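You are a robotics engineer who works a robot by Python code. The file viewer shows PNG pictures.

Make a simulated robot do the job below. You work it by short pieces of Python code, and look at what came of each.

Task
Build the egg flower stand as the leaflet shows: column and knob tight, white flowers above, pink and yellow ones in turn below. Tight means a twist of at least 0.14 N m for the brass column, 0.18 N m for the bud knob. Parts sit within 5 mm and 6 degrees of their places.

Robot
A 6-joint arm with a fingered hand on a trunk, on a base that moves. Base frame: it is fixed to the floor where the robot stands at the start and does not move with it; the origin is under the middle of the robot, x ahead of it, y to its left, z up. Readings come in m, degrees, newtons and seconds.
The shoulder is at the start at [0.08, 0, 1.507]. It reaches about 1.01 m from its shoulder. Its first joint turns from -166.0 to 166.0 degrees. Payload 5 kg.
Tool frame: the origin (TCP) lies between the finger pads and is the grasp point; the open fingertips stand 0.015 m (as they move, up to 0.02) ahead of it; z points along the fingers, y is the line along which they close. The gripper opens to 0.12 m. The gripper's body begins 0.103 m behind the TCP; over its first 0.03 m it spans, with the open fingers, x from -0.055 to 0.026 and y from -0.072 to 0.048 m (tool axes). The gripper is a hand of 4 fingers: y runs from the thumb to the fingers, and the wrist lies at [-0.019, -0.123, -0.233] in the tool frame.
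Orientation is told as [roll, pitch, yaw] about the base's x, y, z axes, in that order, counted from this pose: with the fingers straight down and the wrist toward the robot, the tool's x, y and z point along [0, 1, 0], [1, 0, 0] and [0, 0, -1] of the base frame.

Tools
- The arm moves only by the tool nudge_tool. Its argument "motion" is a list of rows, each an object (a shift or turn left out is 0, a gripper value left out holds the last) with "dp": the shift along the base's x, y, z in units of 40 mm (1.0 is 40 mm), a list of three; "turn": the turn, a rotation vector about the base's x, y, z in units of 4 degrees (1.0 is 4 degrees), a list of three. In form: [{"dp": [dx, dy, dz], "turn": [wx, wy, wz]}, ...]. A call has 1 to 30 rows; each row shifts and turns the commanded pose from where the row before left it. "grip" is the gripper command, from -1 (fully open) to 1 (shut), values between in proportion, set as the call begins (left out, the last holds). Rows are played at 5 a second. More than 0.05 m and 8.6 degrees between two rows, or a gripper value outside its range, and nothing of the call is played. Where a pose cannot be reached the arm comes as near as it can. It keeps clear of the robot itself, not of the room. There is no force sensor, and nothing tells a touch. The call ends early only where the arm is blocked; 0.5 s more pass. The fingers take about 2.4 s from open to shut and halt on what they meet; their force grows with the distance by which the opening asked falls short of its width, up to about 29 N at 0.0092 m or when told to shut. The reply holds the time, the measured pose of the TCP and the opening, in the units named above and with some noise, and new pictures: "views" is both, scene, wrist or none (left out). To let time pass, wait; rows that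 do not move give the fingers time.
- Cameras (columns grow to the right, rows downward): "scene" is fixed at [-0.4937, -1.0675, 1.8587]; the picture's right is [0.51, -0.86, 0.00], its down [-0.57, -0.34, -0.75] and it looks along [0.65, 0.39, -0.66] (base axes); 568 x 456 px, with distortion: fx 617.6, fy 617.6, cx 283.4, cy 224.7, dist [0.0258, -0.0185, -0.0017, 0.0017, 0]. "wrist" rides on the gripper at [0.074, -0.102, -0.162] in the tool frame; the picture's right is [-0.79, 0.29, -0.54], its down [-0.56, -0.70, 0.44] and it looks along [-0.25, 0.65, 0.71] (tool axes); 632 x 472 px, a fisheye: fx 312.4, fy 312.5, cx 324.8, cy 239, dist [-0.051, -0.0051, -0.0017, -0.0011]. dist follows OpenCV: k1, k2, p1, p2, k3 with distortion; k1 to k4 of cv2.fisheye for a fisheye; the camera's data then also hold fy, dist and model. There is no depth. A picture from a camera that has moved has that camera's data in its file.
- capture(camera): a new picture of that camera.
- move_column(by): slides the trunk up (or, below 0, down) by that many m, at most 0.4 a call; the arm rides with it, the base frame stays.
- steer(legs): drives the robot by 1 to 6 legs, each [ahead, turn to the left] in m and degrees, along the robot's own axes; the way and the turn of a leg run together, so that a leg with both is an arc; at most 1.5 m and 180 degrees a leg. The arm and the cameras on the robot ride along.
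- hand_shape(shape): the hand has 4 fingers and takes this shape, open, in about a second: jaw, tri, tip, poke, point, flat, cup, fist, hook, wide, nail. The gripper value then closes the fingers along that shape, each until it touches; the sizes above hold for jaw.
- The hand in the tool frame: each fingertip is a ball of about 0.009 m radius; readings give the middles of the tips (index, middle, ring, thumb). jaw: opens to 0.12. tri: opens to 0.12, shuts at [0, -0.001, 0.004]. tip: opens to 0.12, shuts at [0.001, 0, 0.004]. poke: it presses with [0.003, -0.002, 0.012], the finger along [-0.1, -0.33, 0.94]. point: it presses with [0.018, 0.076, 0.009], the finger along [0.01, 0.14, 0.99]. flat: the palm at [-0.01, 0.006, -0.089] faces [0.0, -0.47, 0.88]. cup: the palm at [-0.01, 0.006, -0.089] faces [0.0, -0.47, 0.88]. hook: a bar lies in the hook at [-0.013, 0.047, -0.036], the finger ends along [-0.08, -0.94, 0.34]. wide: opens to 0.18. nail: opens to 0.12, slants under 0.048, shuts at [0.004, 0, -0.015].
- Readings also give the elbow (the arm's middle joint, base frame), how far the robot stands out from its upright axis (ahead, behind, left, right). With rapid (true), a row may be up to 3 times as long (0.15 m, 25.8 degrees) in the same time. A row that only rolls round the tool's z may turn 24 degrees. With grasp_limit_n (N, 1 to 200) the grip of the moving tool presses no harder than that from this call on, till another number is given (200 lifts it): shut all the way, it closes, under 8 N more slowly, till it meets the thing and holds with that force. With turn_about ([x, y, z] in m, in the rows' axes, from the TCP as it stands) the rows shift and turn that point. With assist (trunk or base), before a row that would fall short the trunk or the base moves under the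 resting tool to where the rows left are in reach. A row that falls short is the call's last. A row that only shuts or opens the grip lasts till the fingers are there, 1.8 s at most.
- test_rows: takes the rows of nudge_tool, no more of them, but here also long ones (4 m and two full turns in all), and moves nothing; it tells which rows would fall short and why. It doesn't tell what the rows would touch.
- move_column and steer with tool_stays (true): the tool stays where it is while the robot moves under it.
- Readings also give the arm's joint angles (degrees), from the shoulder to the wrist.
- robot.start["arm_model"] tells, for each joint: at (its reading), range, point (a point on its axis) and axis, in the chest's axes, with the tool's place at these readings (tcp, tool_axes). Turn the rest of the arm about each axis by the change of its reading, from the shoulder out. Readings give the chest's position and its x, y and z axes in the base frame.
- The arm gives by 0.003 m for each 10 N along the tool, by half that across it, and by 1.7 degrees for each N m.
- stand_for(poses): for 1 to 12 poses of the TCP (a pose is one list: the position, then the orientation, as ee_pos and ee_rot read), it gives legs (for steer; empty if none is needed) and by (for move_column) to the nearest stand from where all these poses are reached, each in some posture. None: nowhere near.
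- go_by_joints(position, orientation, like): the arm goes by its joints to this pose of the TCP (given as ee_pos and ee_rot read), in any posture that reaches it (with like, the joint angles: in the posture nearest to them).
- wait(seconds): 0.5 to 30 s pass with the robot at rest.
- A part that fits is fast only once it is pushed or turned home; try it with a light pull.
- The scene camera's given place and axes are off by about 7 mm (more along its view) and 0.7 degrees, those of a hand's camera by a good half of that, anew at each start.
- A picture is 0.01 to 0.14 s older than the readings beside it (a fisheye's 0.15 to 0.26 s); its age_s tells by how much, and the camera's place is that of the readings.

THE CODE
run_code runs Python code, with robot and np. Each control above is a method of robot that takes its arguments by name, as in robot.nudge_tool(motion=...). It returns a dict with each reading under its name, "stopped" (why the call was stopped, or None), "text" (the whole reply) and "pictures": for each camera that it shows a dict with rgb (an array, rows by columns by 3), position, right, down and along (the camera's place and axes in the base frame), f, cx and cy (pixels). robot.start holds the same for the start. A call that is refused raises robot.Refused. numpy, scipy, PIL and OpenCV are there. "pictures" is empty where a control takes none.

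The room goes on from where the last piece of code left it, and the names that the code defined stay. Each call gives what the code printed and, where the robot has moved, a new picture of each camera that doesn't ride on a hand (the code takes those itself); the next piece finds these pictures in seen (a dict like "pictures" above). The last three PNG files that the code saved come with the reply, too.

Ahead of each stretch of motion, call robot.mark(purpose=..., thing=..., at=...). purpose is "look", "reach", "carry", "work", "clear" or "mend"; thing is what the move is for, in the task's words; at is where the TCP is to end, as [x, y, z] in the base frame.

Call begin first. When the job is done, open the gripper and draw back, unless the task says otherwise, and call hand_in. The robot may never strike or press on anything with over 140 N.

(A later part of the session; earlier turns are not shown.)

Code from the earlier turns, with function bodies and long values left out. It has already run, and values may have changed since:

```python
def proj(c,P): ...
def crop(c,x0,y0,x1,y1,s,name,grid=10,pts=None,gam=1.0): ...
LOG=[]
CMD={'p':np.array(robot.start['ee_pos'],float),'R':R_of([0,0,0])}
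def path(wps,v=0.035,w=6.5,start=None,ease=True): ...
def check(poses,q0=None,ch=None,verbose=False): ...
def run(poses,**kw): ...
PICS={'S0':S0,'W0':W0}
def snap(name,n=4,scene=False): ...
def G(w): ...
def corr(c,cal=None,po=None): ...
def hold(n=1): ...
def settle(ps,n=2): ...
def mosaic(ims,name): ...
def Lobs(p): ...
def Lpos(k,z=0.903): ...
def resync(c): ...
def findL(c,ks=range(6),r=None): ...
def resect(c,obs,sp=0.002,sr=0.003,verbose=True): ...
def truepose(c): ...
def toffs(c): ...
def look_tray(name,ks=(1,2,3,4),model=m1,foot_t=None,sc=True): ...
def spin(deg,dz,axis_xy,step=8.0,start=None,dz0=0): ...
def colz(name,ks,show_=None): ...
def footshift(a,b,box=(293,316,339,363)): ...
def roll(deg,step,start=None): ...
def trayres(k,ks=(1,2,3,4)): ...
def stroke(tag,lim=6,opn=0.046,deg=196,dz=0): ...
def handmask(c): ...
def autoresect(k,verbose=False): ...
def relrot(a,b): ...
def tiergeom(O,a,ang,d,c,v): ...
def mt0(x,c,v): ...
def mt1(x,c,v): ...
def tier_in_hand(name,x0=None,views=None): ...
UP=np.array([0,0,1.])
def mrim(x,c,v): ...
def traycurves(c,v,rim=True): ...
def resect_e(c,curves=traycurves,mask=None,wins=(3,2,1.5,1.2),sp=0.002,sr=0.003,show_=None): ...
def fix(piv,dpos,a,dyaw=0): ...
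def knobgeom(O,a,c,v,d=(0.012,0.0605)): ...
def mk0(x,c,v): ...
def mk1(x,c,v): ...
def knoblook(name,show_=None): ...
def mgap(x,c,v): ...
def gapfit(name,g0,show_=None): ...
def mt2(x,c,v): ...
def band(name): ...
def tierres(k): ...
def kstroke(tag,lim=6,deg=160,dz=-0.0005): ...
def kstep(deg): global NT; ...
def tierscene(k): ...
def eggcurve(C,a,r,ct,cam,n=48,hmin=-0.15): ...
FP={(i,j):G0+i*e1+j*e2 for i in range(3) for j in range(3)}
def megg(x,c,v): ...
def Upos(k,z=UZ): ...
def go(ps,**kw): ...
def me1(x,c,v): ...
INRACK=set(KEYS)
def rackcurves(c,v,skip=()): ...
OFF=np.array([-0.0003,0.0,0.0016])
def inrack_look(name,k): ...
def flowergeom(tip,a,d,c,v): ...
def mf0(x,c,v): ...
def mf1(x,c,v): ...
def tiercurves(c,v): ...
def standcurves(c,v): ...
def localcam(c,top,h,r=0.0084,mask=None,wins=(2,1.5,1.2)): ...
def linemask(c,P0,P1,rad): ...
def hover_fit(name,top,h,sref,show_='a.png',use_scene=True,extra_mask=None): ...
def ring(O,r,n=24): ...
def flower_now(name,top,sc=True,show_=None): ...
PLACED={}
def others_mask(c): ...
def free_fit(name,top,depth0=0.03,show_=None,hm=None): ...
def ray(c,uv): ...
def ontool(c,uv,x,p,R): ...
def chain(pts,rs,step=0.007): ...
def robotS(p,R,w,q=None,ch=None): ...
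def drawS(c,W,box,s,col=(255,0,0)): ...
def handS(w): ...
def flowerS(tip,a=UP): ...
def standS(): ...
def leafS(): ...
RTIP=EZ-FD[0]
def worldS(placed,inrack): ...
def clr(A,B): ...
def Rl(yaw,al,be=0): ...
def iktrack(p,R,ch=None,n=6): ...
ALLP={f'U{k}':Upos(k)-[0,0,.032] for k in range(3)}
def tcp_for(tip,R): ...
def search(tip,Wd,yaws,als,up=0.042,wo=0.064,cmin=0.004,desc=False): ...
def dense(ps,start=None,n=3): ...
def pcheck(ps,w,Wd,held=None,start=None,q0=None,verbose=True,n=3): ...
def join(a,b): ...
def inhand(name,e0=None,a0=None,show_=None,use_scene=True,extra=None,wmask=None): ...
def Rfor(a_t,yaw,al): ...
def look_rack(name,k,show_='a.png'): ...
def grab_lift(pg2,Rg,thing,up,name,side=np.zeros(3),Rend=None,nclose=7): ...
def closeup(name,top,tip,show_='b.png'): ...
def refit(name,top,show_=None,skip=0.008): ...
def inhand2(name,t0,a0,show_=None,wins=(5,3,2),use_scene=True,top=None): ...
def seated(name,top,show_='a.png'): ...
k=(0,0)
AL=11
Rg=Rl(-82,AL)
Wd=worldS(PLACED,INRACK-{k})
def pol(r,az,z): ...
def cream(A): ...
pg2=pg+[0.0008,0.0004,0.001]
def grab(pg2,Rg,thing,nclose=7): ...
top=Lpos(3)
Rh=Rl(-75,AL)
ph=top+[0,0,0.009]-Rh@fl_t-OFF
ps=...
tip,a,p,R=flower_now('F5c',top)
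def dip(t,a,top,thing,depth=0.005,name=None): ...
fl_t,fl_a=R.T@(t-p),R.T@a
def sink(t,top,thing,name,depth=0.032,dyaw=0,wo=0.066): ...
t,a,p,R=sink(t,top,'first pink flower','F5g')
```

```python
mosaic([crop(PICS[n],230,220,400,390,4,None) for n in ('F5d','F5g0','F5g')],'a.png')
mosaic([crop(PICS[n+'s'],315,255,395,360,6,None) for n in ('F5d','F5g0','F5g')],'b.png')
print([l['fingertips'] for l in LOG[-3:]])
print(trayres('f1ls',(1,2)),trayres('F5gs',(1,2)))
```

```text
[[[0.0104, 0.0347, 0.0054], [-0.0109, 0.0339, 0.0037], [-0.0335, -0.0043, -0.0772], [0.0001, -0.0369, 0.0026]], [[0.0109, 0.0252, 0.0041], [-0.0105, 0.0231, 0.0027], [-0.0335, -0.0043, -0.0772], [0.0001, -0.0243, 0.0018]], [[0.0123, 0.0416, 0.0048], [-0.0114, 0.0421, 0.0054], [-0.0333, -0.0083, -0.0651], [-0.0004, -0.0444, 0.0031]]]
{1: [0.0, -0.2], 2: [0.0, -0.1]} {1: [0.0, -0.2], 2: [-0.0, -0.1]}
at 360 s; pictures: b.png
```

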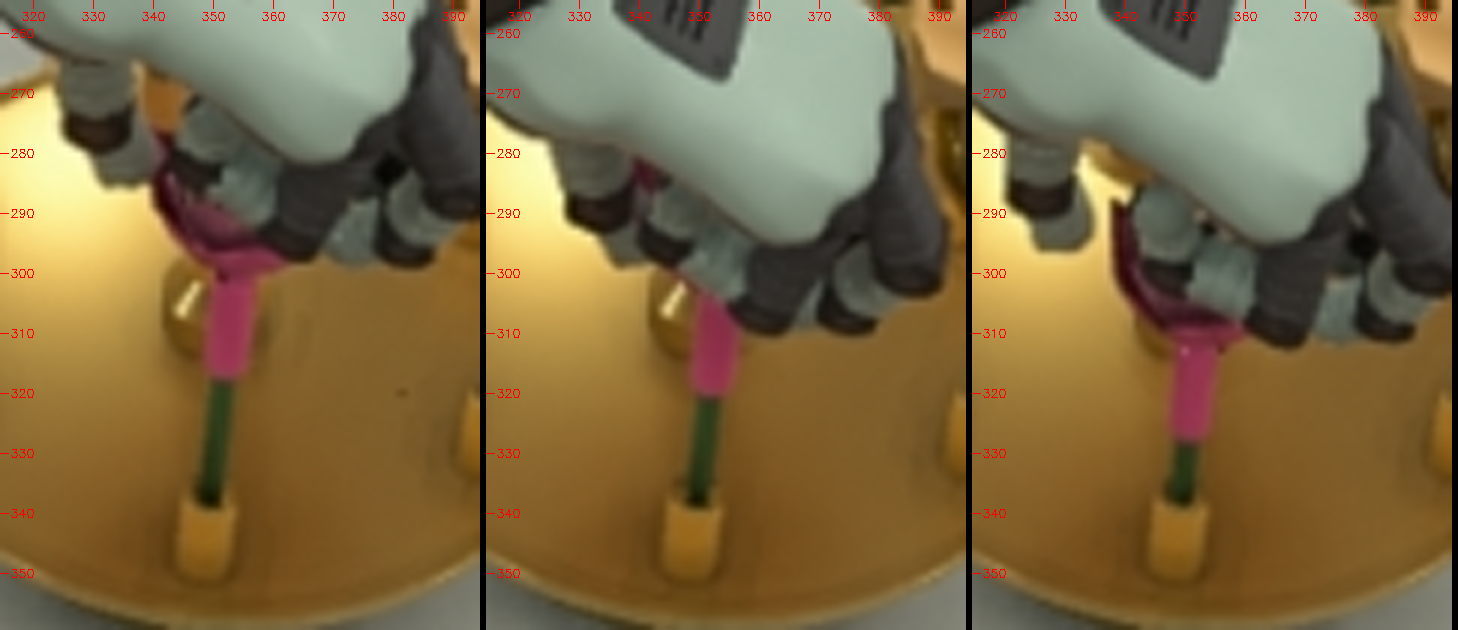

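```python
PLACED['L3']=Lpos(3)-[0,0,0.03]
for k in [(1,1),(2,0)]:
    print(k); search(np.r_[FP[k],RTIP],worldS(PLACED,INRACK-{k}),range(-150,30,10),(5,11),up=0.11,wo=0.066,desc=True)
search(ALLP['L2'],worldS(PLACED,INRACK),range(-160,-100,5),(5,8,11),wo=0.066,desc=True);
```

```text
(1, 1)
   al 5 [(-150, 13, 8, 'thumb', '(2, 1)'), (-140, 7, 11, 'fing', '(1, 2)'), (-50, 6, 36, 'fing', '(1, 2)')]
   al 11 [(-150, 14, 10, 'thumb', '(2, 1)'), (-140, 8, 14, 'fing', '(1, 2)'), (-50, 4, 36, 'fing', '(1, 2)')]
(2, 0)
   al 5 [(-140, 7, 9, 'fing', '(2, 1)'), (-50, 6, 37, 'fing', '(2, 1)'), (-40, 9, 37, 'ring', '(2, 1)'), (-30, 10, 36, 'ring', '(2, 1)'), (-20, 14, 34, 'ring', '(2, 1)'), (-10, 17, 31, 'ring', '(2, 1)'), (0, 19, 29, 'ring', '(2, 1)'), (10, 20, 26, 'ring', '(2, 1)'), (20, 22, 21, 'ring', '(2, 1)')]
   al 11 [(-140, 8, 11, 'fing', '(2, 1)'), (-50, 4, 38, 'fing', '(2, 1)'), (-30, 4, 35, 'ring', '(2, 1)'), (-20, 8, 33, 'ring', '(2, 1)'), (-10, 11, 30, 'ring', '(2, 1)'), (0, 13, 27, 'ring', '(2, 1)'), (10, 14, 18, 'ring', '(2, 1)')]
   al 5 [(-150, 6, 7, 'cam', 'U1'), (-145, 13, 10, 'cam', 'U1'), (-140, 21, 12, 'cam', 'U1'), (-135, 22, 15, 'palm', 'U2'), (-130, 20, 17, 'fing', 'L3'), (-125, 17, 20, 'fing', 'L3'), (-120, 14, 19, 'fing', 'L3'), (-115, 12, 18, 'fing', 'L3'), (-110, 9, 18, 'fing', 'U2'), (-105, 5, 18, 'fing', 'U2')]
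   al 8 [(-155, 6, 7, 'cam', 'U1'), (-150, 13, 9, 'cam', 'U1'), (-145, 21, 12, 'cam', 'U1'), (-140, 28, 15, 'cam', 'U1'), (-135, 25, 17, 'fing', 'L3'), (-130, 21, 19, 'fing', 'L3'), (-125, 18, 19, 'fing', 'L3'), (-120, 15, 18, 'fing', 'L3'), (-115, 13, 18, 'fing', 'L3'), (-110, 12, 17, 'fing', 'L3'), (-105, 9, 17, 'fing', 'U2')]
   al 11 [(-160, 7, 6, 'cam', 'U1'), (-155, 13, 9, 'cam', 'U1'), (-150, 20, 12, 'cam', 'U1'), (-145, 28, 15, 'cam', 'U1'), (-140, 30, 18, 'fing', 'L3'), (-135, 26, 19, 'fing', 'L3'), (-130, 22, 18, 'fing', 'L3'), (-125, 18, 18, 'fing', 'L3'), (-120, 16, 17, 'fing', 'L3'), (-115, 13, 17, 'fing', 'L3'), (-110, 12, 17, 'fing', 'L3'), (-105, 12, 17, 'fing', 'L3')]
at 360 s; pictures: none, as the robot has not moved
```

```python
k=(1,1); AL=8; Rg=Rl(-147,AL); pg=tcp_for(np.r_[FP[k],RTIP],Rg)-OFF+[0.0005,0,0.0008]; print(pg)
p0=CMD['p'].copy(); R0=CMD['R'].copy()
pre=pg+[0,0,0.055]
ps=path([(p0-0.035*R0[:,2],R0),(p0-0.06*R0[:,2]+[-0.012,0.008,0],Rl(-78,11)),(pol(0.15,168,1.095),Rl(-92,10)),(pol(0.158,130,1.095),Rl(-105,9)),(pol(0.172,90,1.095),Rl(-115,AL)),(pol(0.2,45,1.095),Rl(-128,AL)),(pre+[-0.02,0.025,0.04],Rl(-143,AL)),(pre,Rg)],v=0.04)
ps=join(ps,path([(pg,Rg)],v=0.016,start=ps[-1]))
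Wd=worldS(PLACED,INRACK-{k})
q=pcheck(ps,0.066,Wd)
f=flowerS(np.r_[FP[k],RTIP]); print([round(clr(robotS(p+OFF,R,0.066),(f,np.array(['f']*len(f))))[0]*1000) for p,R in ps[-7:]])
print(check(ps)[2].round(0))
ht=(Rg.T@(np.r_[FP[k],RTIP]-pg-OFF),Rg.T@UP)
top=Lpos(2); Rh=Rl(-138,AL); ph=top+[0,0,0.009]-Rh@ht[0]-OFF; print(ph)
def carryL2(pg,Rg,ph,Rh):
    ps=path([(pg+[0,0,0.05],Rg)],v=0.014,start=(pg,Rg))[:-1]
    return ps+path([(pg+[-0.004,0.003,0.09],Rg),(pol(0.2,35,1.085),Rl(-132,AL)),(pol(0.17,75,1.082),Rl(-124,AL)),(pol(0.15,112,1.08),Rl(-130,AL)),(pol(0.124,137,1.073),Rl(-137,AL)),(ph,Rh)],v=0.028,start=ps[-1])
ps3=carryL2(pg,Rg,ph,Rh); q2=pcheck(ps3,0.05,Wd,held=ht,start=(pg,Rg),q0=q)
```

```text
[ 0.6049 -0.7558  0.9657]
rows 24 margin 1.8 err 0.0 q end [ 25.  41.   0.  42. -37. -89. 112.]
 hand: [(3, 'fing', 'L3'), (10, 'fing', 'L3'), 21, 26, 42, 45, 42, 42, 48, 45, 30, 25, 29, 40, 54, 65, 77, 86, 56, 35, 24, (18, 'fing', '(1, 2)'), (14, 'fing', '(1, 2)'), (13, 'fing', '(1, 2)')]
[67, 41, 26, 14, 7, 4, 3]
[[  83.   13.    0.  102.   22.  -84.  -16.]
 [  85.   14.    0.  107.   22.  -89.  -14.]
 [  87.   10.    0.  114.   19.  -90.   -9.]
 [  87.    5.    0.  121.   16.  -91.   -4.]
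 [  86.   -1.    0.  129.   11.  -91.    1.]
 [  82.   -7.    0.  135.    5.  -90.    8.]
 [  74.  -12.    0.  139.   -3.  -90.   18.]
 [  63.  -15.    0.  142.  -12.  -91.   29.]
 [  51.  -16.    0.  143.  -20.  -94.   41.]
 [  40.  -13.    0.  140.  -28. -100.   51.]
 [  32.   -8.    0.  136.  -34. -105.   59.]
 [  27.   -2.    0.  130.  -37. -109.   64.]
 [  24.    3.    0.  124.  -40. -111.   69.]
 [  22.    9.    0.  116.  -41. -113.   75.]
 [  22.   15.    0.  108.  -41. -113.   79.]
 [  23.   20.    0.   98.  -41. -111.   83.]
 [  24.   26.    0.   88.  -40. -108.   88.]
 [  24.   32.    0.   76.  -39. -105.   94.]
 [  25.   37.    0.   62.  -38. -100.  102.]
 [  25.   40.    0.   54.  -38.  -97.  106.]
 [  25.   40.    0.   50.  -38.  -94.  108.]
 [  25.   40.    0.   47.  -37.  -92.  110.]
 [  25.   41.    0.   44.  -37.  -90.  111.]
 [  25.   41.    0.   42.  -37.  -88.  112.]]
[ 0.2379 -0.6768  1.0669]
rows 25 margin 3.0 err 0.0 q end [ 58.  -2.   0. 125. -30. -97.  57.]
 hand: [(15, 'fing', '(1, 2)'), (17, 'fing', '(1, 2)'), 20, 26, 34, 48, 69, 92, 100, 84, 74, 60, 48, 40, 34, 31, 31, 35, 43, 57, 56, 55, 52, 42, 32]
 flower: [(20, '(1, 2)'), 21, 23, 27, 33, 44, 51, 71, 95, 103, 94, 86, 80, 79, 83, 83, 69, 57, 52, 52, 59, 60, 37, (16, 'stand'), (9, 'stand')]
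at 360 s; pictures: none, as the robot has not moved
```

```python
ps=path([(p0-0.035*R0[:,2],R0),(p0-0.06*R0[:,2]+[-0.012,0.008,0],Rl(-78,11)),(pol(0.148,168,1.092),Rl(-88,10)),(pol(0.158,130,1.088),Rl(-96,9)),(pol(0.174,90,1.085),Rl(-102,AL)),(pol(0.2,45,1.085),Rl(-112,AL)),(pre+[-0.025,0.028,0.04],Rl(-138,AL)),(pre,Rg)],v=0.04)
ps=join(ps,path([(pg,Rg)],v=0.016,start=ps[-1]))
q=pcheck(ps,0.066,Wd)
def carryL2(pg,Rg,ph,Rh):
    ps=path([(pg+[0,0,0.05],Rg)],v=0.014,start=(pg,Rg))[:-1]
    return ps+path([(pg+[-0.004,0.003,0.088],Rg),(pol(0.2,35,1.078),Rl(-124,AL)),(pol(0.17,75,1.078),Rl(-116,AL)),(pol(0.15,112,1.078),Rl(-126,AL)),(pol(0.124,137,1.073),Rl(-136,AL)),(ph,Rh)],v=0.028,start=ps[-1])
ps3=carryL2(pg,Rg,ph,Rh); q2=pcheck(ps3,0.05,Wd,held=ht,start=(pg,Rg),q0=q)
robot.mark(purpose='reach',thing='second yellow flower',at=[float(x) for x in pg])
go(settle(ps,2))
x,p,R=look_rack('F6a',k)
```

```text
rows 24 margin 4.6 err 0.0 q end [ 25.  41.   0.  42. -37. -89. 112.]
 hand: [(3, 'fing', 'L3'), (10, 'fing', 'L3'), (19, 'fing', 'L3'), 24, 42, 37, 34, 37, 48, 37, 28, 27, 31, 44, 60, 65, 75, 87, 55, 35, 24, (18, 'fing', '(1, 2)'), (14, 'fing', '(1, 2)'), (13, 'fing', '(1, 2)')]
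rows 25 margin 7.4 err 0.0 q end [ 58.  -2.   0. 125. -30. -97.  57.]
 hand: [(15, 'fing', '(1, 2)'), (17, 'fing', '(1, 2)'), 20, 26, 34, 48, 68, 89, 97, 81, 73, 64, 51, 41, 37, 32, 31, 32, 39, 52, 53, 52, 51, 41, 32]
 flower: [(20, '(1, 2)'), 21, 23, 27, 33, 44, 51, 70, 94, 101, 93, 85, 78, 77, 81, 81, 67, 55, 51, 51, 58, 59, 37, (16, 'stand'), (9, 'stand')]
t 365.6 pos [0.6026, -0.7568, 0.9676] rot [8.1, 0.0, -146.8] w 0.0662 err mm [-2.3 -1.   1.9] deg [-0.08 -0.05  0.2 ] q [25.1, 40.8, 0.0, 43.0, -37.6, -88.8, 111.7] stopped None
po [-1.   0.5  0.6  2.2 -2.2 -3.2] ([50], 0.18)
[ 0.6038 -0.7572  0.9659] (array([-0.0012, -0.0014,  0.0001]), array([-0.1438,  0.142 ,  0.3514]))
  egg [ 0.6044 -0.7563  0.9696] in tool mm [ 0.1 -1.1 -3.7] ([0], 0.0)
  tips radial [0.0447 0.0444 0.0424] above equator [-0.0066 -0.0105 -0.0069]
at 366 s; pictures: scene, a.png
```

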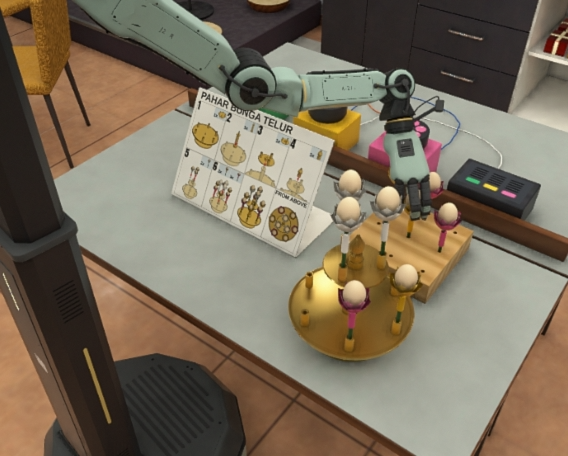

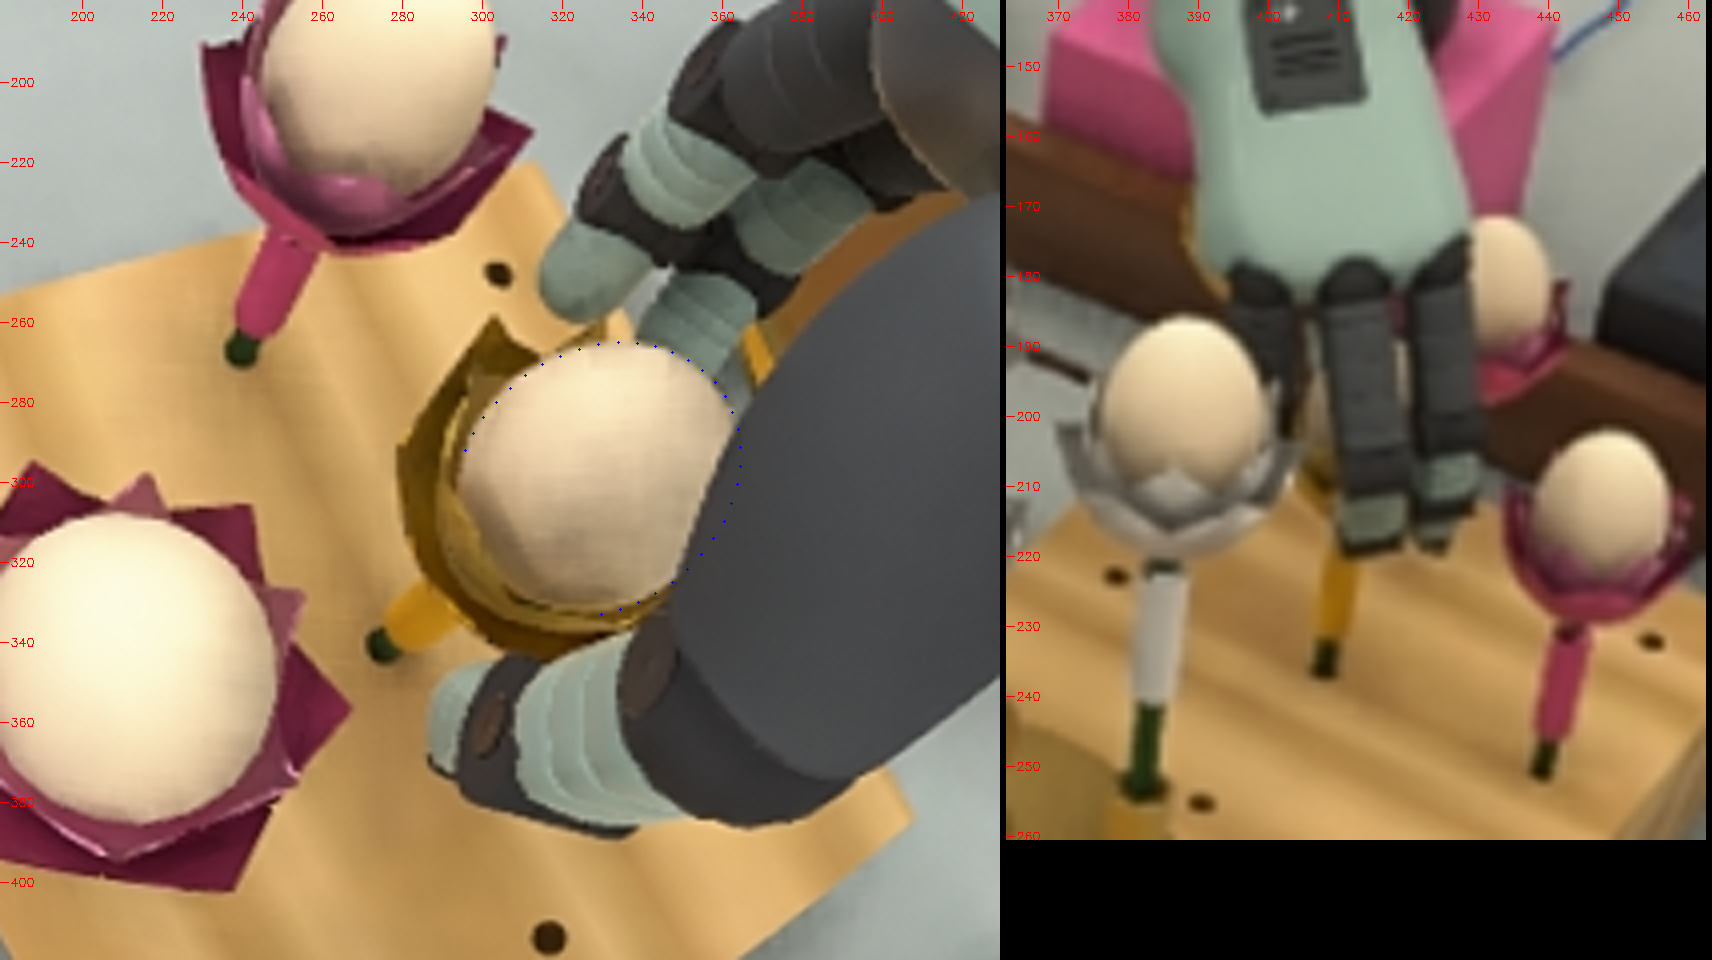

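```python
pg2=pg+[0.0005,0.0008,0.001]
fl_t,fl_a=Rg.T@(np.r_[FP[k],RTIP]-(p+pg2-pg)),Rg.T@UP
ph=top+[0,0,0.009]-Rh@fl_t-OFF
ps=carryL2(pg2,Rg,ph,Rh); pcheck(ps,0.05,Wd,held=(fl_t,fl_a))
grab(pg2,Rg,'second yellow flower')
robot.mark(purpose='carry',thing='second yellow flower',at=[float(x) for x in ph])
go(settle(ps,3)); INRACK.discard(k)
snap('F6c',4,scene=True)
tip,a,p,R=flower_now('F6c',top); t,a,p,R=inhand2('F6c',tip,a,'a.png',top=top); closeup('F6c',top,t)
```

```text
rows 25 margin 7.4 err 0.0 q end [ 58.  -2.   0. 124. -30. -97.  57.]
 hand: [(15, 'fing', '(1, 2)'), (17, 'fing', '(1, 2)'), 21, 28, 36, 49, 69, 89, 96, 80, 73, 64, 50, 41, 37, 32, 31, 32, 39, 52, 53, 52, 50, 41, 32]
 flower: [(20, '(2, 1)'), 20, 23, 27, 33, 45, 52, 72, 94, 100, 92, 85, 77, 77, 81, 81, 67, 56, 51, 52, 59, 59, 37, (16, 'stand'), (9, 'stand')]
t 367.5 pos [0.6036, -0.7558, 0.9675] rot [8.1, 0.0, -146.8] w 0.0495 err mm [-1.8 -0.8  0.8] deg [-0.08 -0.05  0.2 ] q [25.0, 40.9, 0.0, 43.0, -37.6, -88.9, 111.7] stopped None
[[0.0114, 0.034, 0.005], [-0.0108, 0.0325, 0.0039], [-0.033, -0.0068, -0.0736], [0.0, -0.037, 0.004]]
t 373.2 pos [0.2365, -0.6788, 1.067] rot [8.1, -0.2, -138.1] w 0.0498 err mm [-1.2 -1.3  0.6] deg [-0.21  0.08 -0.1 ] q [58.2, -1.9, 0.0, 124.5, -30.2, -96.9, 56.8] stopped None
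po [ -2.2  -1.5   2.3 -13.3   1.5  -4.2] ([226], 0.24)
offs mm [-0.5 -1.6 -1.1] [ 0.47 -0.07 -0.28] tip-socket mm [-0.  -0.3  6.3] tilt [-0.1 -0.5]
tip_t [-23.8  -0.9 154. ] egg_t [ 0.9  0.2 -2.8] tilt [ 0.27 -1.43] scene off [0. 0. 0.] tip-socket [-0.9  1.7  6.5]
tip_t [-23.5  -0.8 152.3] egg_t [ 1.6 -1.  -4.4] tilt [ 0.7  -1.22] scene off [ 0.2 -1.1  0.1] tip-socket [-0.9  1.6  8.2]
([61, 63], 0.18)
wrist: socket, tip, tip foot [[261.66, 351.91], [264.91, 351.55], [262.97, 352.92]] 
scene: [[304.38, 312.08], [303.56, 309.38], [303.47, 312.06]]
wrist px per mm x,y,z [[-0.78, 0.3], [0.38, 0.8], [0.23, -0.17]]
scene px per mm x,y,z [[0.24, -0.32], [-0.43, -0.19], [0.01, -0.33]]
at 373 s; pictures: scene, a.png, b.png
```

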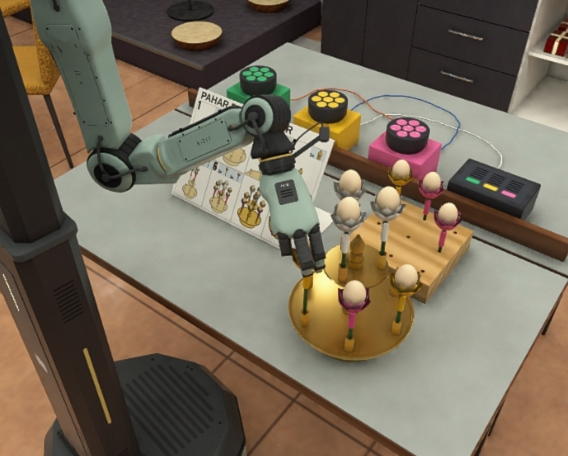

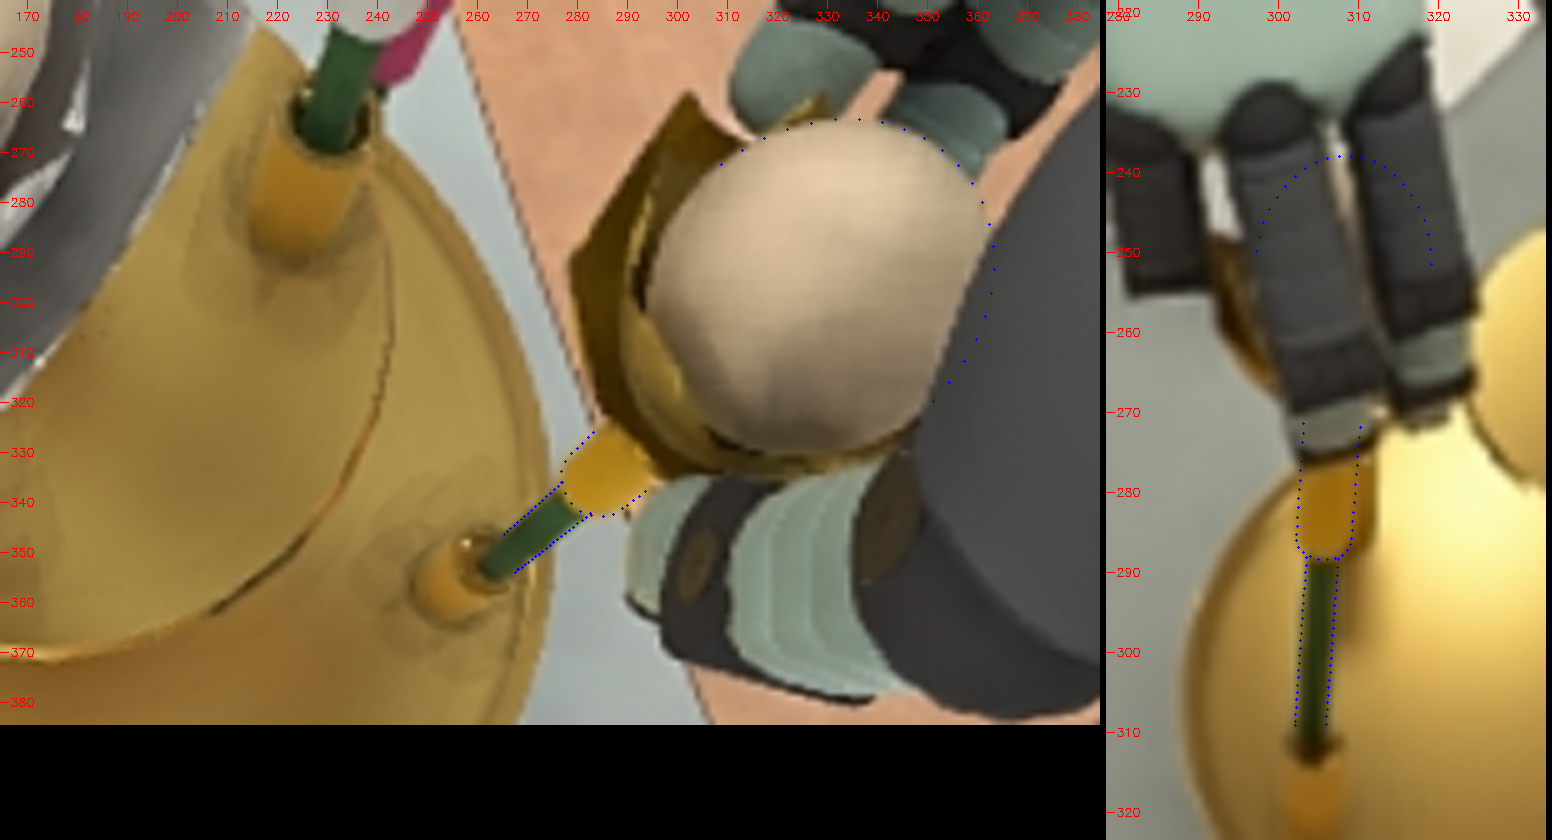

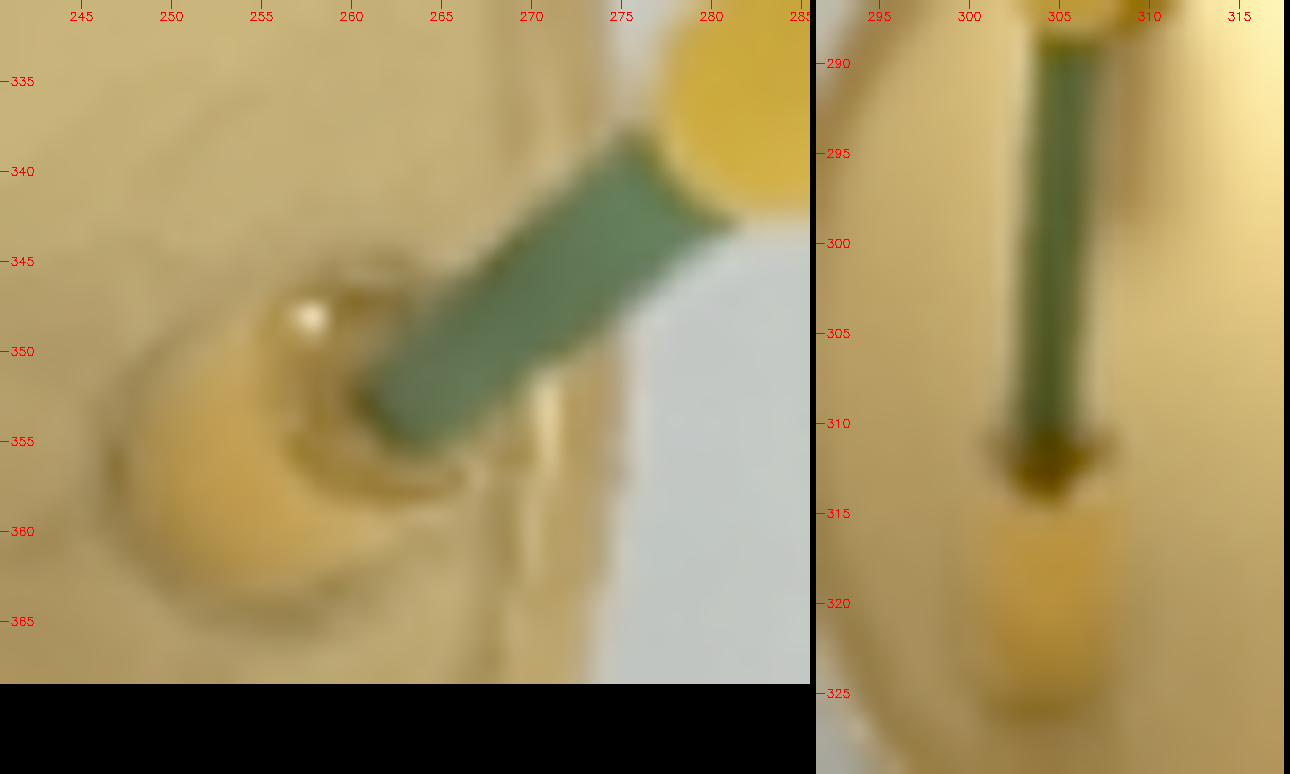

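```python
mosaic([crop(PICS[n],230,220,400,390,3,None) for n in ('F5d','F5g0','F5g')],'c.png')
cw=corr(PICS['F6c']); P,T,v=standcurves(cw,True); crop(cw,60,180,330,440,4,'d.png',grid=20,pts=proj(cw,P[v]));
```

```text
at 373 s; pictures: c.png, d.png
```

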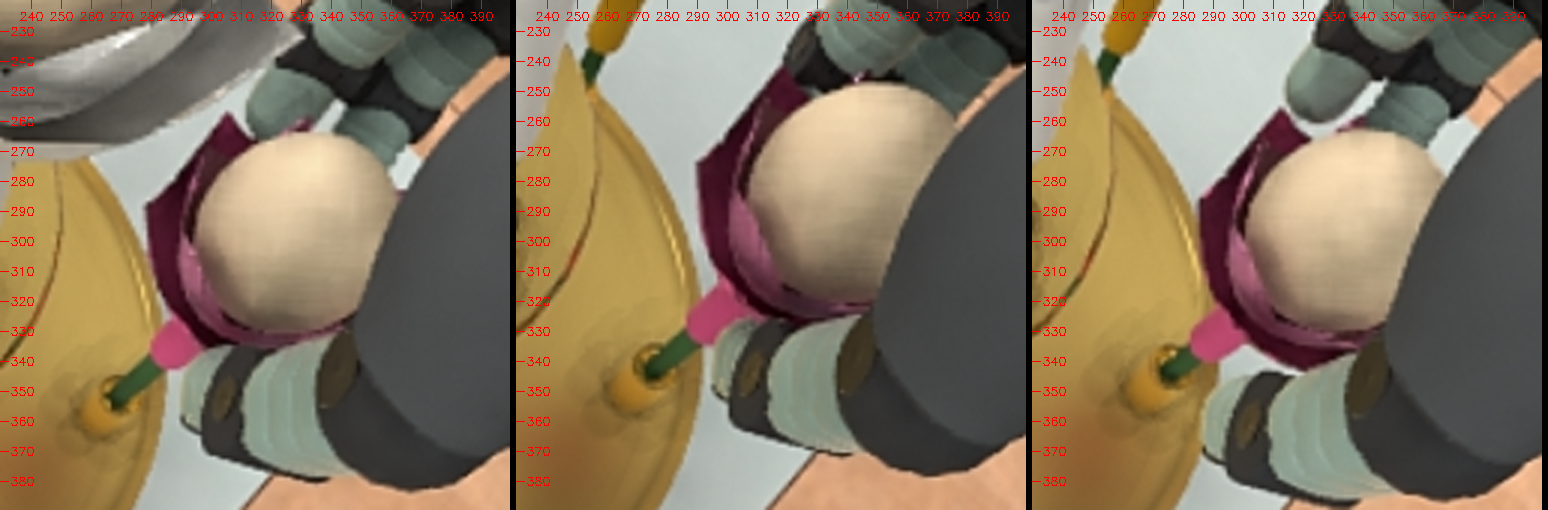

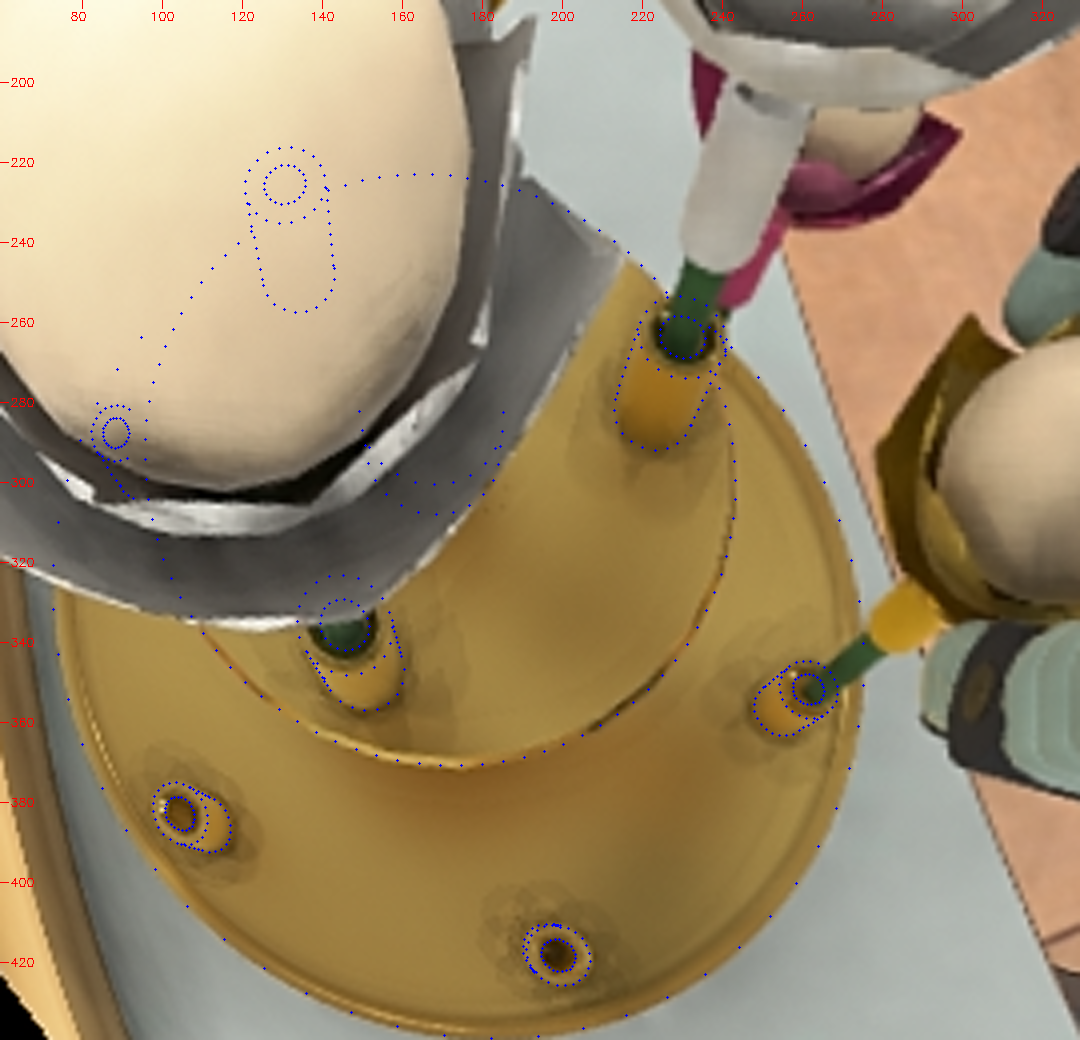

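```python
t=top+[-0.0004,0.0014,0.0072]; a=np.array([0.008,-0.02,1.]); a/=np.linalg.norm(a)
fl_t,fl_a=R.T@(t-p),R.T@a
t,a,p,R=dip(t,a,top,'second yellow flower',depth=0.007,name='F6d')
```

```text
t 374.9 pos [0.2347, -0.6767, 1.0532] rot [8.9, -0.4, -138.1] w 0.0504 err mm [-2.1 -0.9  1. ] deg [ 0.21  0.15 -0.1 ] q [58.3, -3.7, 0.0, 123.5, -29.8, -93.7, 58.6] stopped None
po [-1.2 -1.5 -0.2 -6.5 -0.5 -2.9] ([225], 0.24)
offs mm [-0.  -1.8 -0.9] [ 0.41 -0.06 -0.1 ] tip-socket mm [ 0.4 -0.4 -6.8] tilt [0.  0.1]
tip_t [-23.5  -0.6 153.2] egg_t [ 1.3 -0.7 -3.6] tilt [0.15 0.02] scene off [0. 0. 0.] tip-socket [-0.2 -0.4 -6.7]
tip_t [-23.5  -0.5 152.9] egg_t [ 1.3 -0.8 -3.8] tilt [0.23 0.08] scene off [-0.1  0.6  0. ] tip-socket [-0.2 -0.5 -6.4]
([47, 57], 0.11)
wrist: socket, tip, tip foot [[266.26, 350.64], [264.81, 351.39], [266.28, 350.18]] 
scene: [[304.38, 312.08], [304.44, 314.32], [304.51, 312.25]]
wrist px per mm x,y,z [[-0.81, 0.32], [0.4, 0.83], [0.23, -0.19]]
scene px per mm x,y,z [[0.24, -0.32], [-0.43, -0.19], [0.01, -0.33]]
at 375 s; pictures: scene, a.png, b.png
```

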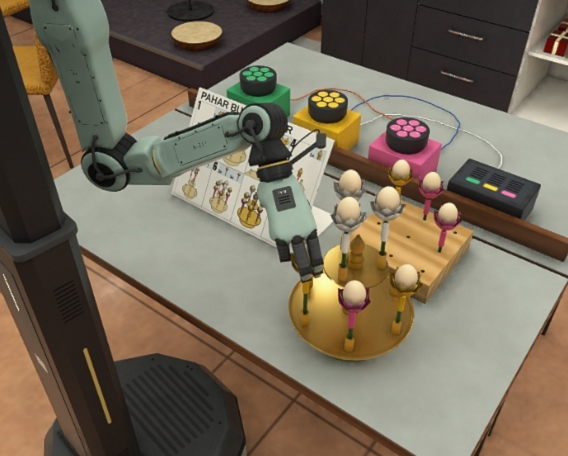

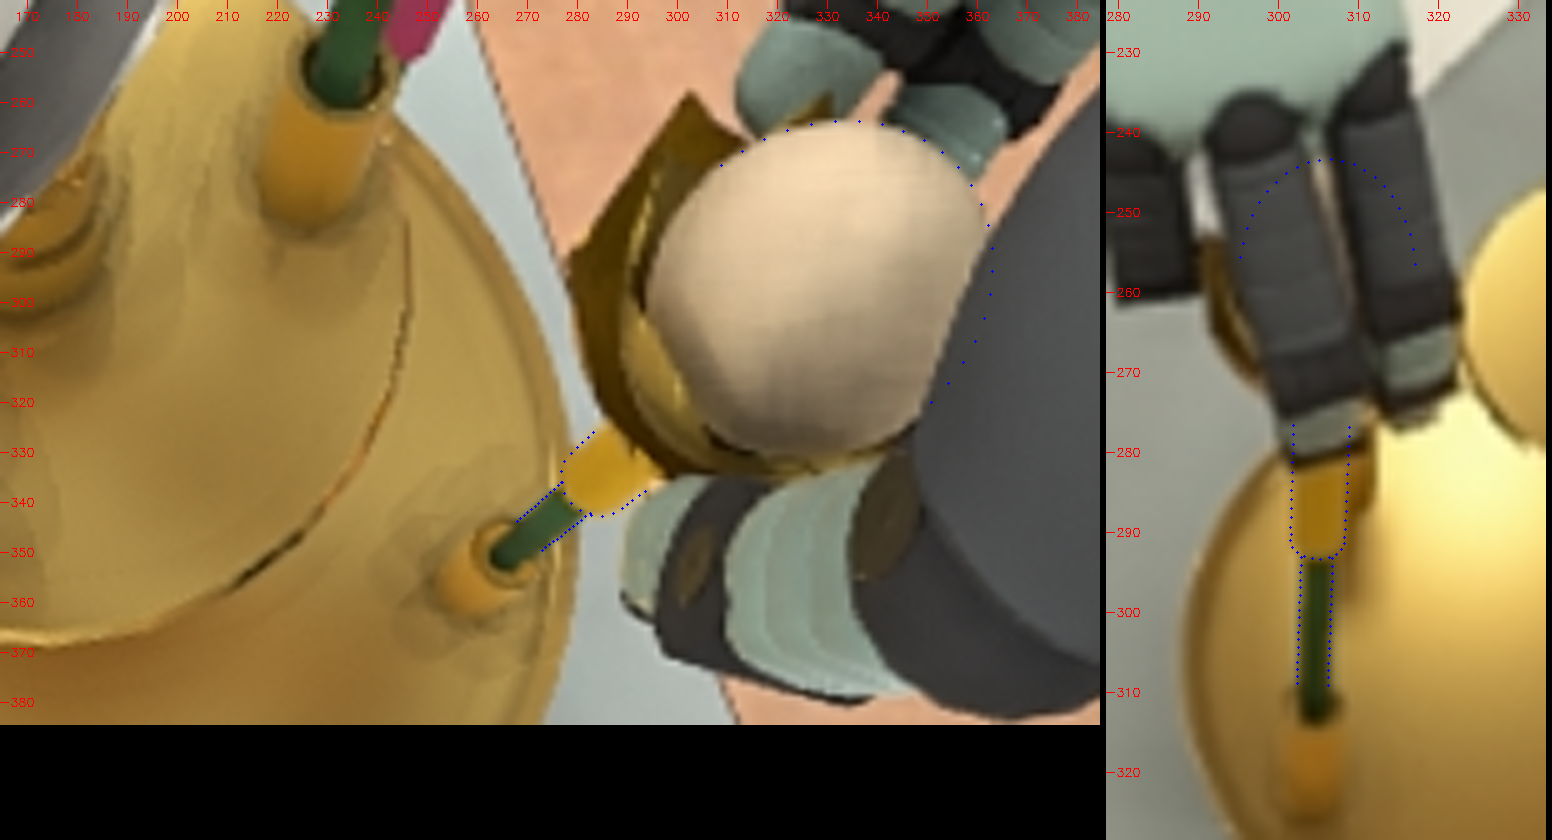

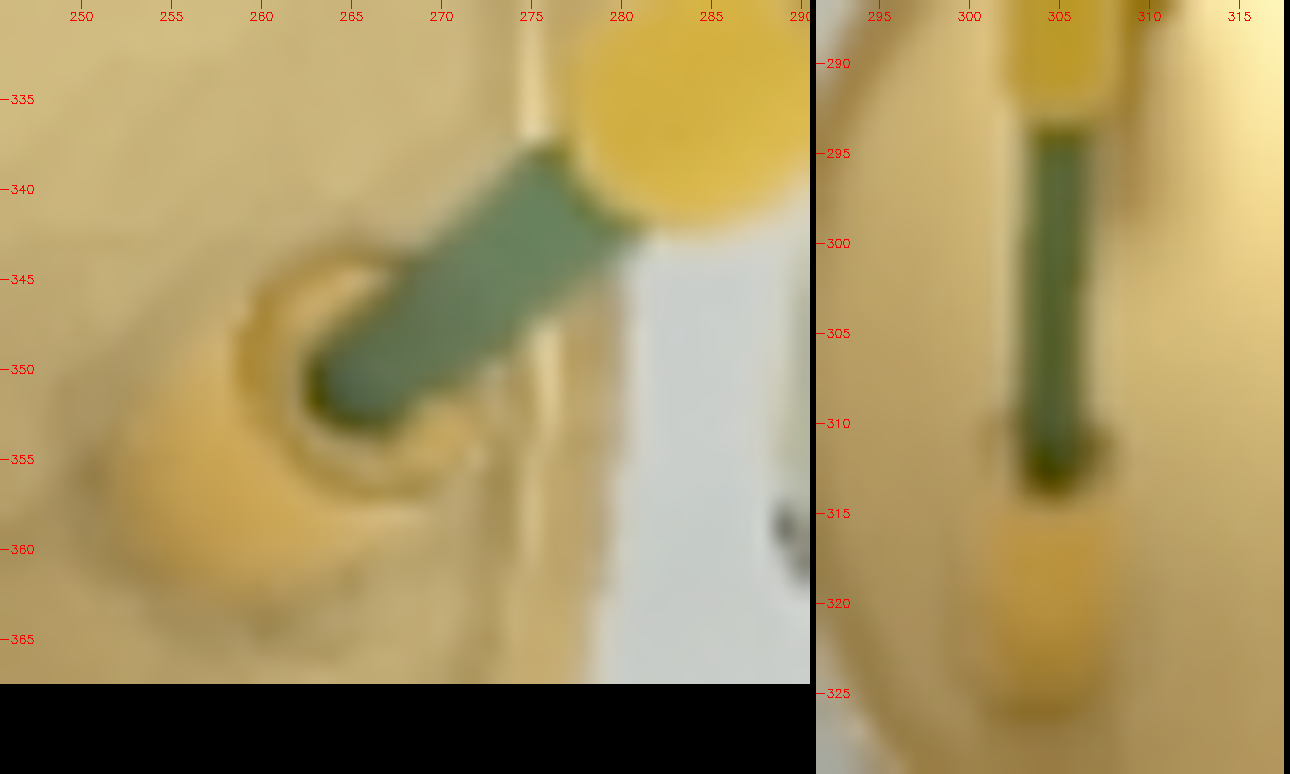

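```python
t,a,p,R=sink(t,top,'second yellow flower','F6g',depth=0.0295)
```

```text
rows 6 margin 21.4 err 0.0 q end [ 58.  -5.   0. 121. -30. -90.  61.]
 hand: [33, 32, 32, 31, 30, 29]
t 376.6 pos [0.2343, -0.6765, 1.0305] rot [8.9, -0.4, -138.1] w 0.0504 err mm [-2.7 -1.   1.4] deg [ 0.21  0.15 -0.1 ] q [58.4, -5.0, 0.0, 120.6, -29.6, -90.1, 60.5] stopped None
t 378.4 pos [0.2343, -0.6766, 1.0308] rot [8.9, -0.4, -138.1] w 0.0658 err mm [-2.7 -1.1  1.7] deg [ 0.21  0.15 -0.1 ] q [58.4, -5.0, 0.0, 120.6, -29.6, -90.1, 60.5] stopped None
held:
po [-2.3 -0.1  0.3 -6.7 -0.7 -2.9] ([243], 0.21)
depth mm 30.2 tilt [-0.5 -0.8] sd [0.0018 0.0135 0.0047] ([27], 0.19)
tip_t [-23.5  -0.1 154.1] egg_t [ 0.4 -0.2 -2.8] tilt [-0.04  0.13] scene off [0. 0. 0.] tip-socket [ -0.9  -0.7 -31. ]
tip_t [-23.1  -0.1 152.8] egg_t [ 0.9 -1.2 -4.1] tilt [0.25 0.37] scene off [0.  0.3 0.1] tip-socket [ -0.8  -0.9 -29.6]
([30, 42], 0.16)
free:
po [-2.3  0.1  0.3 -6.1 -0.5 -2.1] ([240], 0.23)
depth mm 31.5 tilt [ 0.1 -1.4] sd [0.0011 0.0082 0.0037] ([22], 0.13)
tip_t [-23.6  -0.7 155.2] egg_t [ 1.9 -0.1 -1.5] tilt [ 0.14 -0.36] scene off [0. 0. 0.] tip-socket [ -0.4  -0.6 -31.7]
tip_t [-23.3  -1.  153.6] egg_t [ 2.4 -1.3 -3. ] tilt [ 0.46 -0.23] scene off [0.  0.1 0.1] tip-socket [ -0.2  -0.4 -30.1]
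([29, 34], 0.26)
at 378 s; pictures: scene, a.png
```

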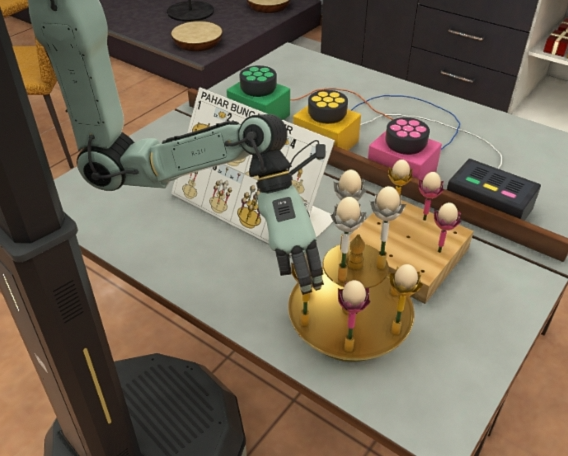

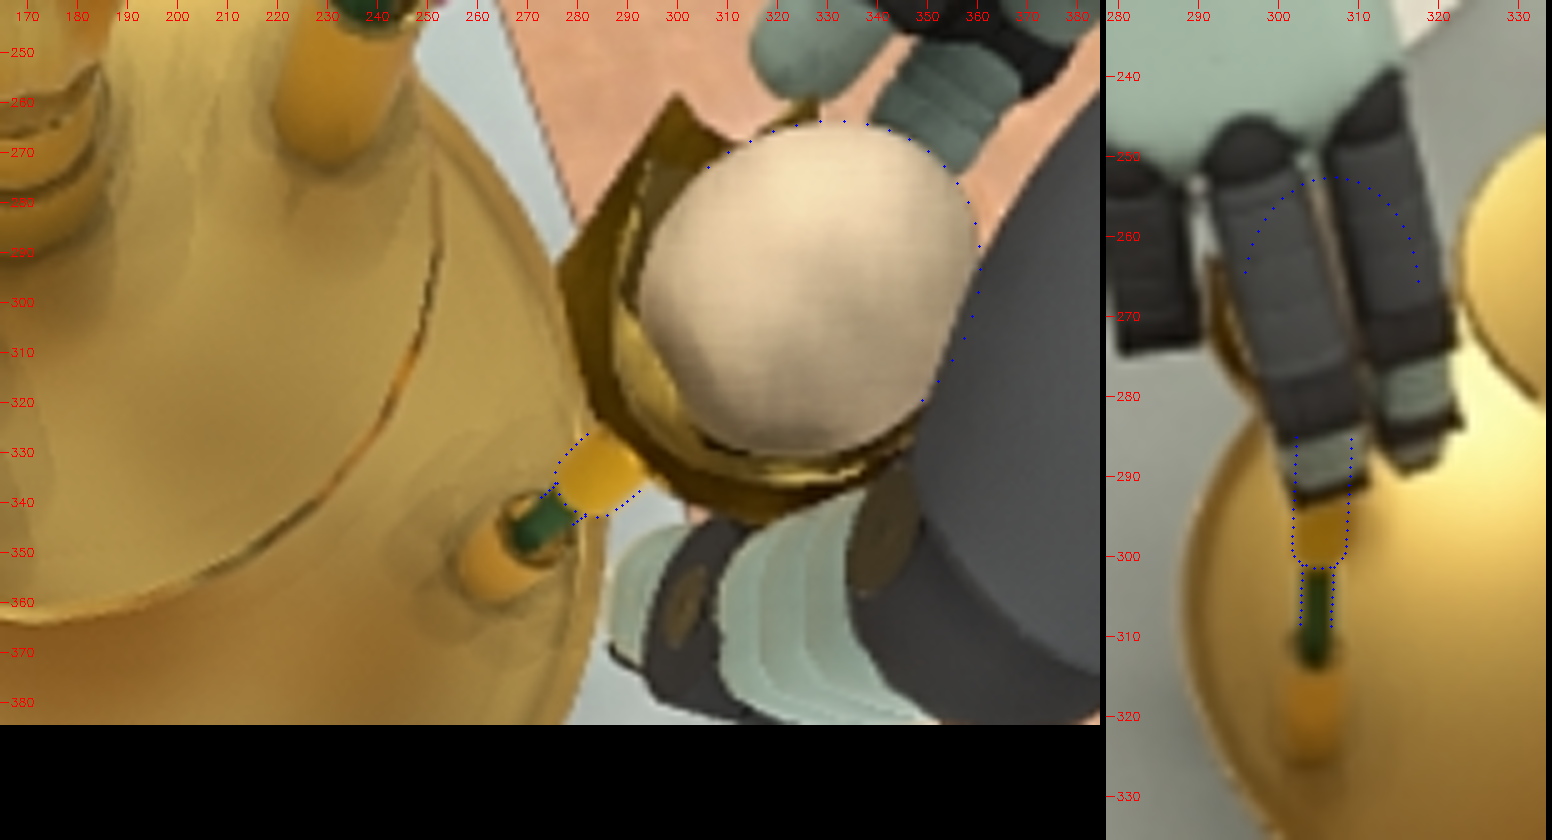

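```python
PLACED['L2']=Lpos(2)-[0,0,0.03]
search(ALLP['L1'],worldS(PLACED,INRACK),list(range(-165,-100,5))+list(range(-10,30,5)),(-22,-19,-16,10,13,16),wo=0.066,desc=True,cmin=0.009);
for k in [(2,1),(1,2)]:
    print(k); search(np.r_[FP[k],RTIP],worldS(PLACED,INRACK-{k}),range(-150,30,10),(-19,13),up=0.11,wo=0.066,cmin=0.009)
pl=dict(PLACED); pl['L1']=ALLP['L1']
print('L5'); search(ALLP['L5'],worldS(pl,[]),range(-135,-60,5),(-22,-19,-16,-13),wo=0.066,cmin=0.009);
pl['L5']=ALLP['L5']
print('L0'); search(ALLP['L0'],worldS(pl,[]),range(-100,-20,5),(-22,-19,-16,-13),wo=0.066,cmin=0.009);
```

```text
al -22 [(-10, 11, 18, 'ring', 'U1'), (-5, 13, 19, 'ring', 'U1'), (0, 16, 17, 'ring', 'U1'), (5, 18, 14, 'ring', 'U1'), (10, 21, 11, 'ring', 'U1'), (15, 19, 8, 'thumb', 'L2'), (20, 17, 5, 'thumb', 'L2'), (25, 15, 2, 'thumb', 'L2')]
   al -19 [(-5, 10, 17, 'ring', 'U1'), (0, 12, 14, 'ring', 'U1'), (5, 15, 11, 'ring', 'U1'), (10, 18, 8, 'ring', 'U1'), (15, 19, 5, 'thumb', 'L2'), (20, 17, 3, 'thumb', 'L2')]
   al -16 [(5, 11, 9, 'ring', 'U1'), (10, 14, 6, 'ring', 'U1'), (15, 16, 3, 'palm', 'U1')]
   al 10 [(-150, 10, 2, 'fing', 'L2'), (-145, 9, 5, 'fing', 'L2'), (-135, 10, 11, 'fing', 'L2'), (-130, 11, 14, 'fing', 'L2'), (-125, 13, 17, 'fing', 'U1'), (-120, 9, 16, 'fing', 'U1')]
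   al 13 [(-155, 12, 2, 'fing', 'L2'), (-150, 10, 5, 'fing', 'L2'), (-130, 10, 17, 'fing', 'L2'), (-125, 13, 16, 'fing', 'L2'), (-120, 13, 15, 'fing', 'U1')]
   al 16 [(-155, 12, 4, 'fing', 'L2'), (-150, 10, 7, 'fing', 'L2'), (-130, 9, 16, 'fing', 'L2'), (-125, 11, 15, 'fing', 'L2'), (-120, 14, 14, 'fing', 'L2'), (-115, 13, 14, 'fing', 'U1')]
(2, 1)
   al -19 [(-50, 13, 42), (-40, 21, 44), (-30, 29, 45), (-20, 38, 45), (-10, 46, 44), (0, 38, 42), (10, 30, 39), (20, 20, 36)]
   al 13 [(-60, 13, 44), (-50, 21, 43), (-40, 28, 42), (-30, 36, 38), (-20, 43, 21)]
(1, 2)
   al -19 [(-90, 42, 11), (-80, 50, 36), (-70, 58, 39), (-60, 67, 42), (-50, 71, 44), (-40, 61, 45), (-30, 49, 46), (-20, 31, 45), (-10, 15, 43)]
   al 13 [(-140, 24, 24), (-130, 27, 28), (-120, 32, 32), (-110, 39, 36), (-100, 47, 39), (-90, 55, 42), (-80, 36, 43), (-70, 18, 44)]
L5
   al -22 [(-130, 10, 8), (-125, 13, 10), (-120, 15, 12), (-115, 18, 14), (-110, 20, 16), (-105, 21, 18), (-100, 21, 21), (-95, 21, 23), (-90, 21, 25), (-85, 20, 27), (-80, 20, 29), (-75, 20, 31), (-70, 17, 33), (-65, 11, 35)]
   al -19 [(-125, 9, 10), (-120, 12, 13), (-115, 14, 15), (-110, 17, 17), (-105, 19, 19), (-100, 19, 21), (-95, 18, 24), (-90, 18, 26), (-85, 17, 28), (-80, 17, 30), (-75, 17, 31), (-70, 12, 33)]
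   al -16 [(-115, 11, 16), (-110, 14, 18), (-105, 16, 20), (-100, 16, 22), (-95, 15, 24), (-90, 15, 26), (-85, 14, 28), (-80, 14, 30), (-75, 12, 31)]
   al -13 [(-105, 9, 21), (-100, 9, 23), (-95, 9, 25)]
L0
   al -22 [(-100, 11, 11), (-95, 13, 14), (-90, 12, 16), (-85, 13, 19), (-80, 14, 21), (-75, 16, 24), (-70, 19, 26), (-65, 20, 28), (-60, 20, 30), (-55, 20, 29), (-50, 20, 28), (-45, 19, 28), (-40, 17, 27), (-35, 15, 27), (-30, 13, 27), (-25, 10, 28)]
   al -19 [(-100, 11, 12), (-95, 13, 15), (-90, 12, 17), (-85, 12, 19), (-80, 13, 22), (-75, 15, 24), (-70, 17, 26), (-65, 17, 28), (-60, 17, 29), (-55, 17, 29), (-50, 17, 28), (-45, 15, 28), (-40, 12, 28), (-35, 10, 28)]
   al -16 [(-95, 11, 16), (-90, 12, 18), (-85, 12, 20), (-80, 13, 22), (-75, 15, 24), (-70, 14, 26), (-65, 14, 28), (-60, 14, 29), (-55, 12, 29), (-50, 10, 28)]
   al -13 [(-85, 9, 21), (-80, 9, 23), (-75, 9, 25)]
at 378 s; pictures: none, as the robot has not moved
```

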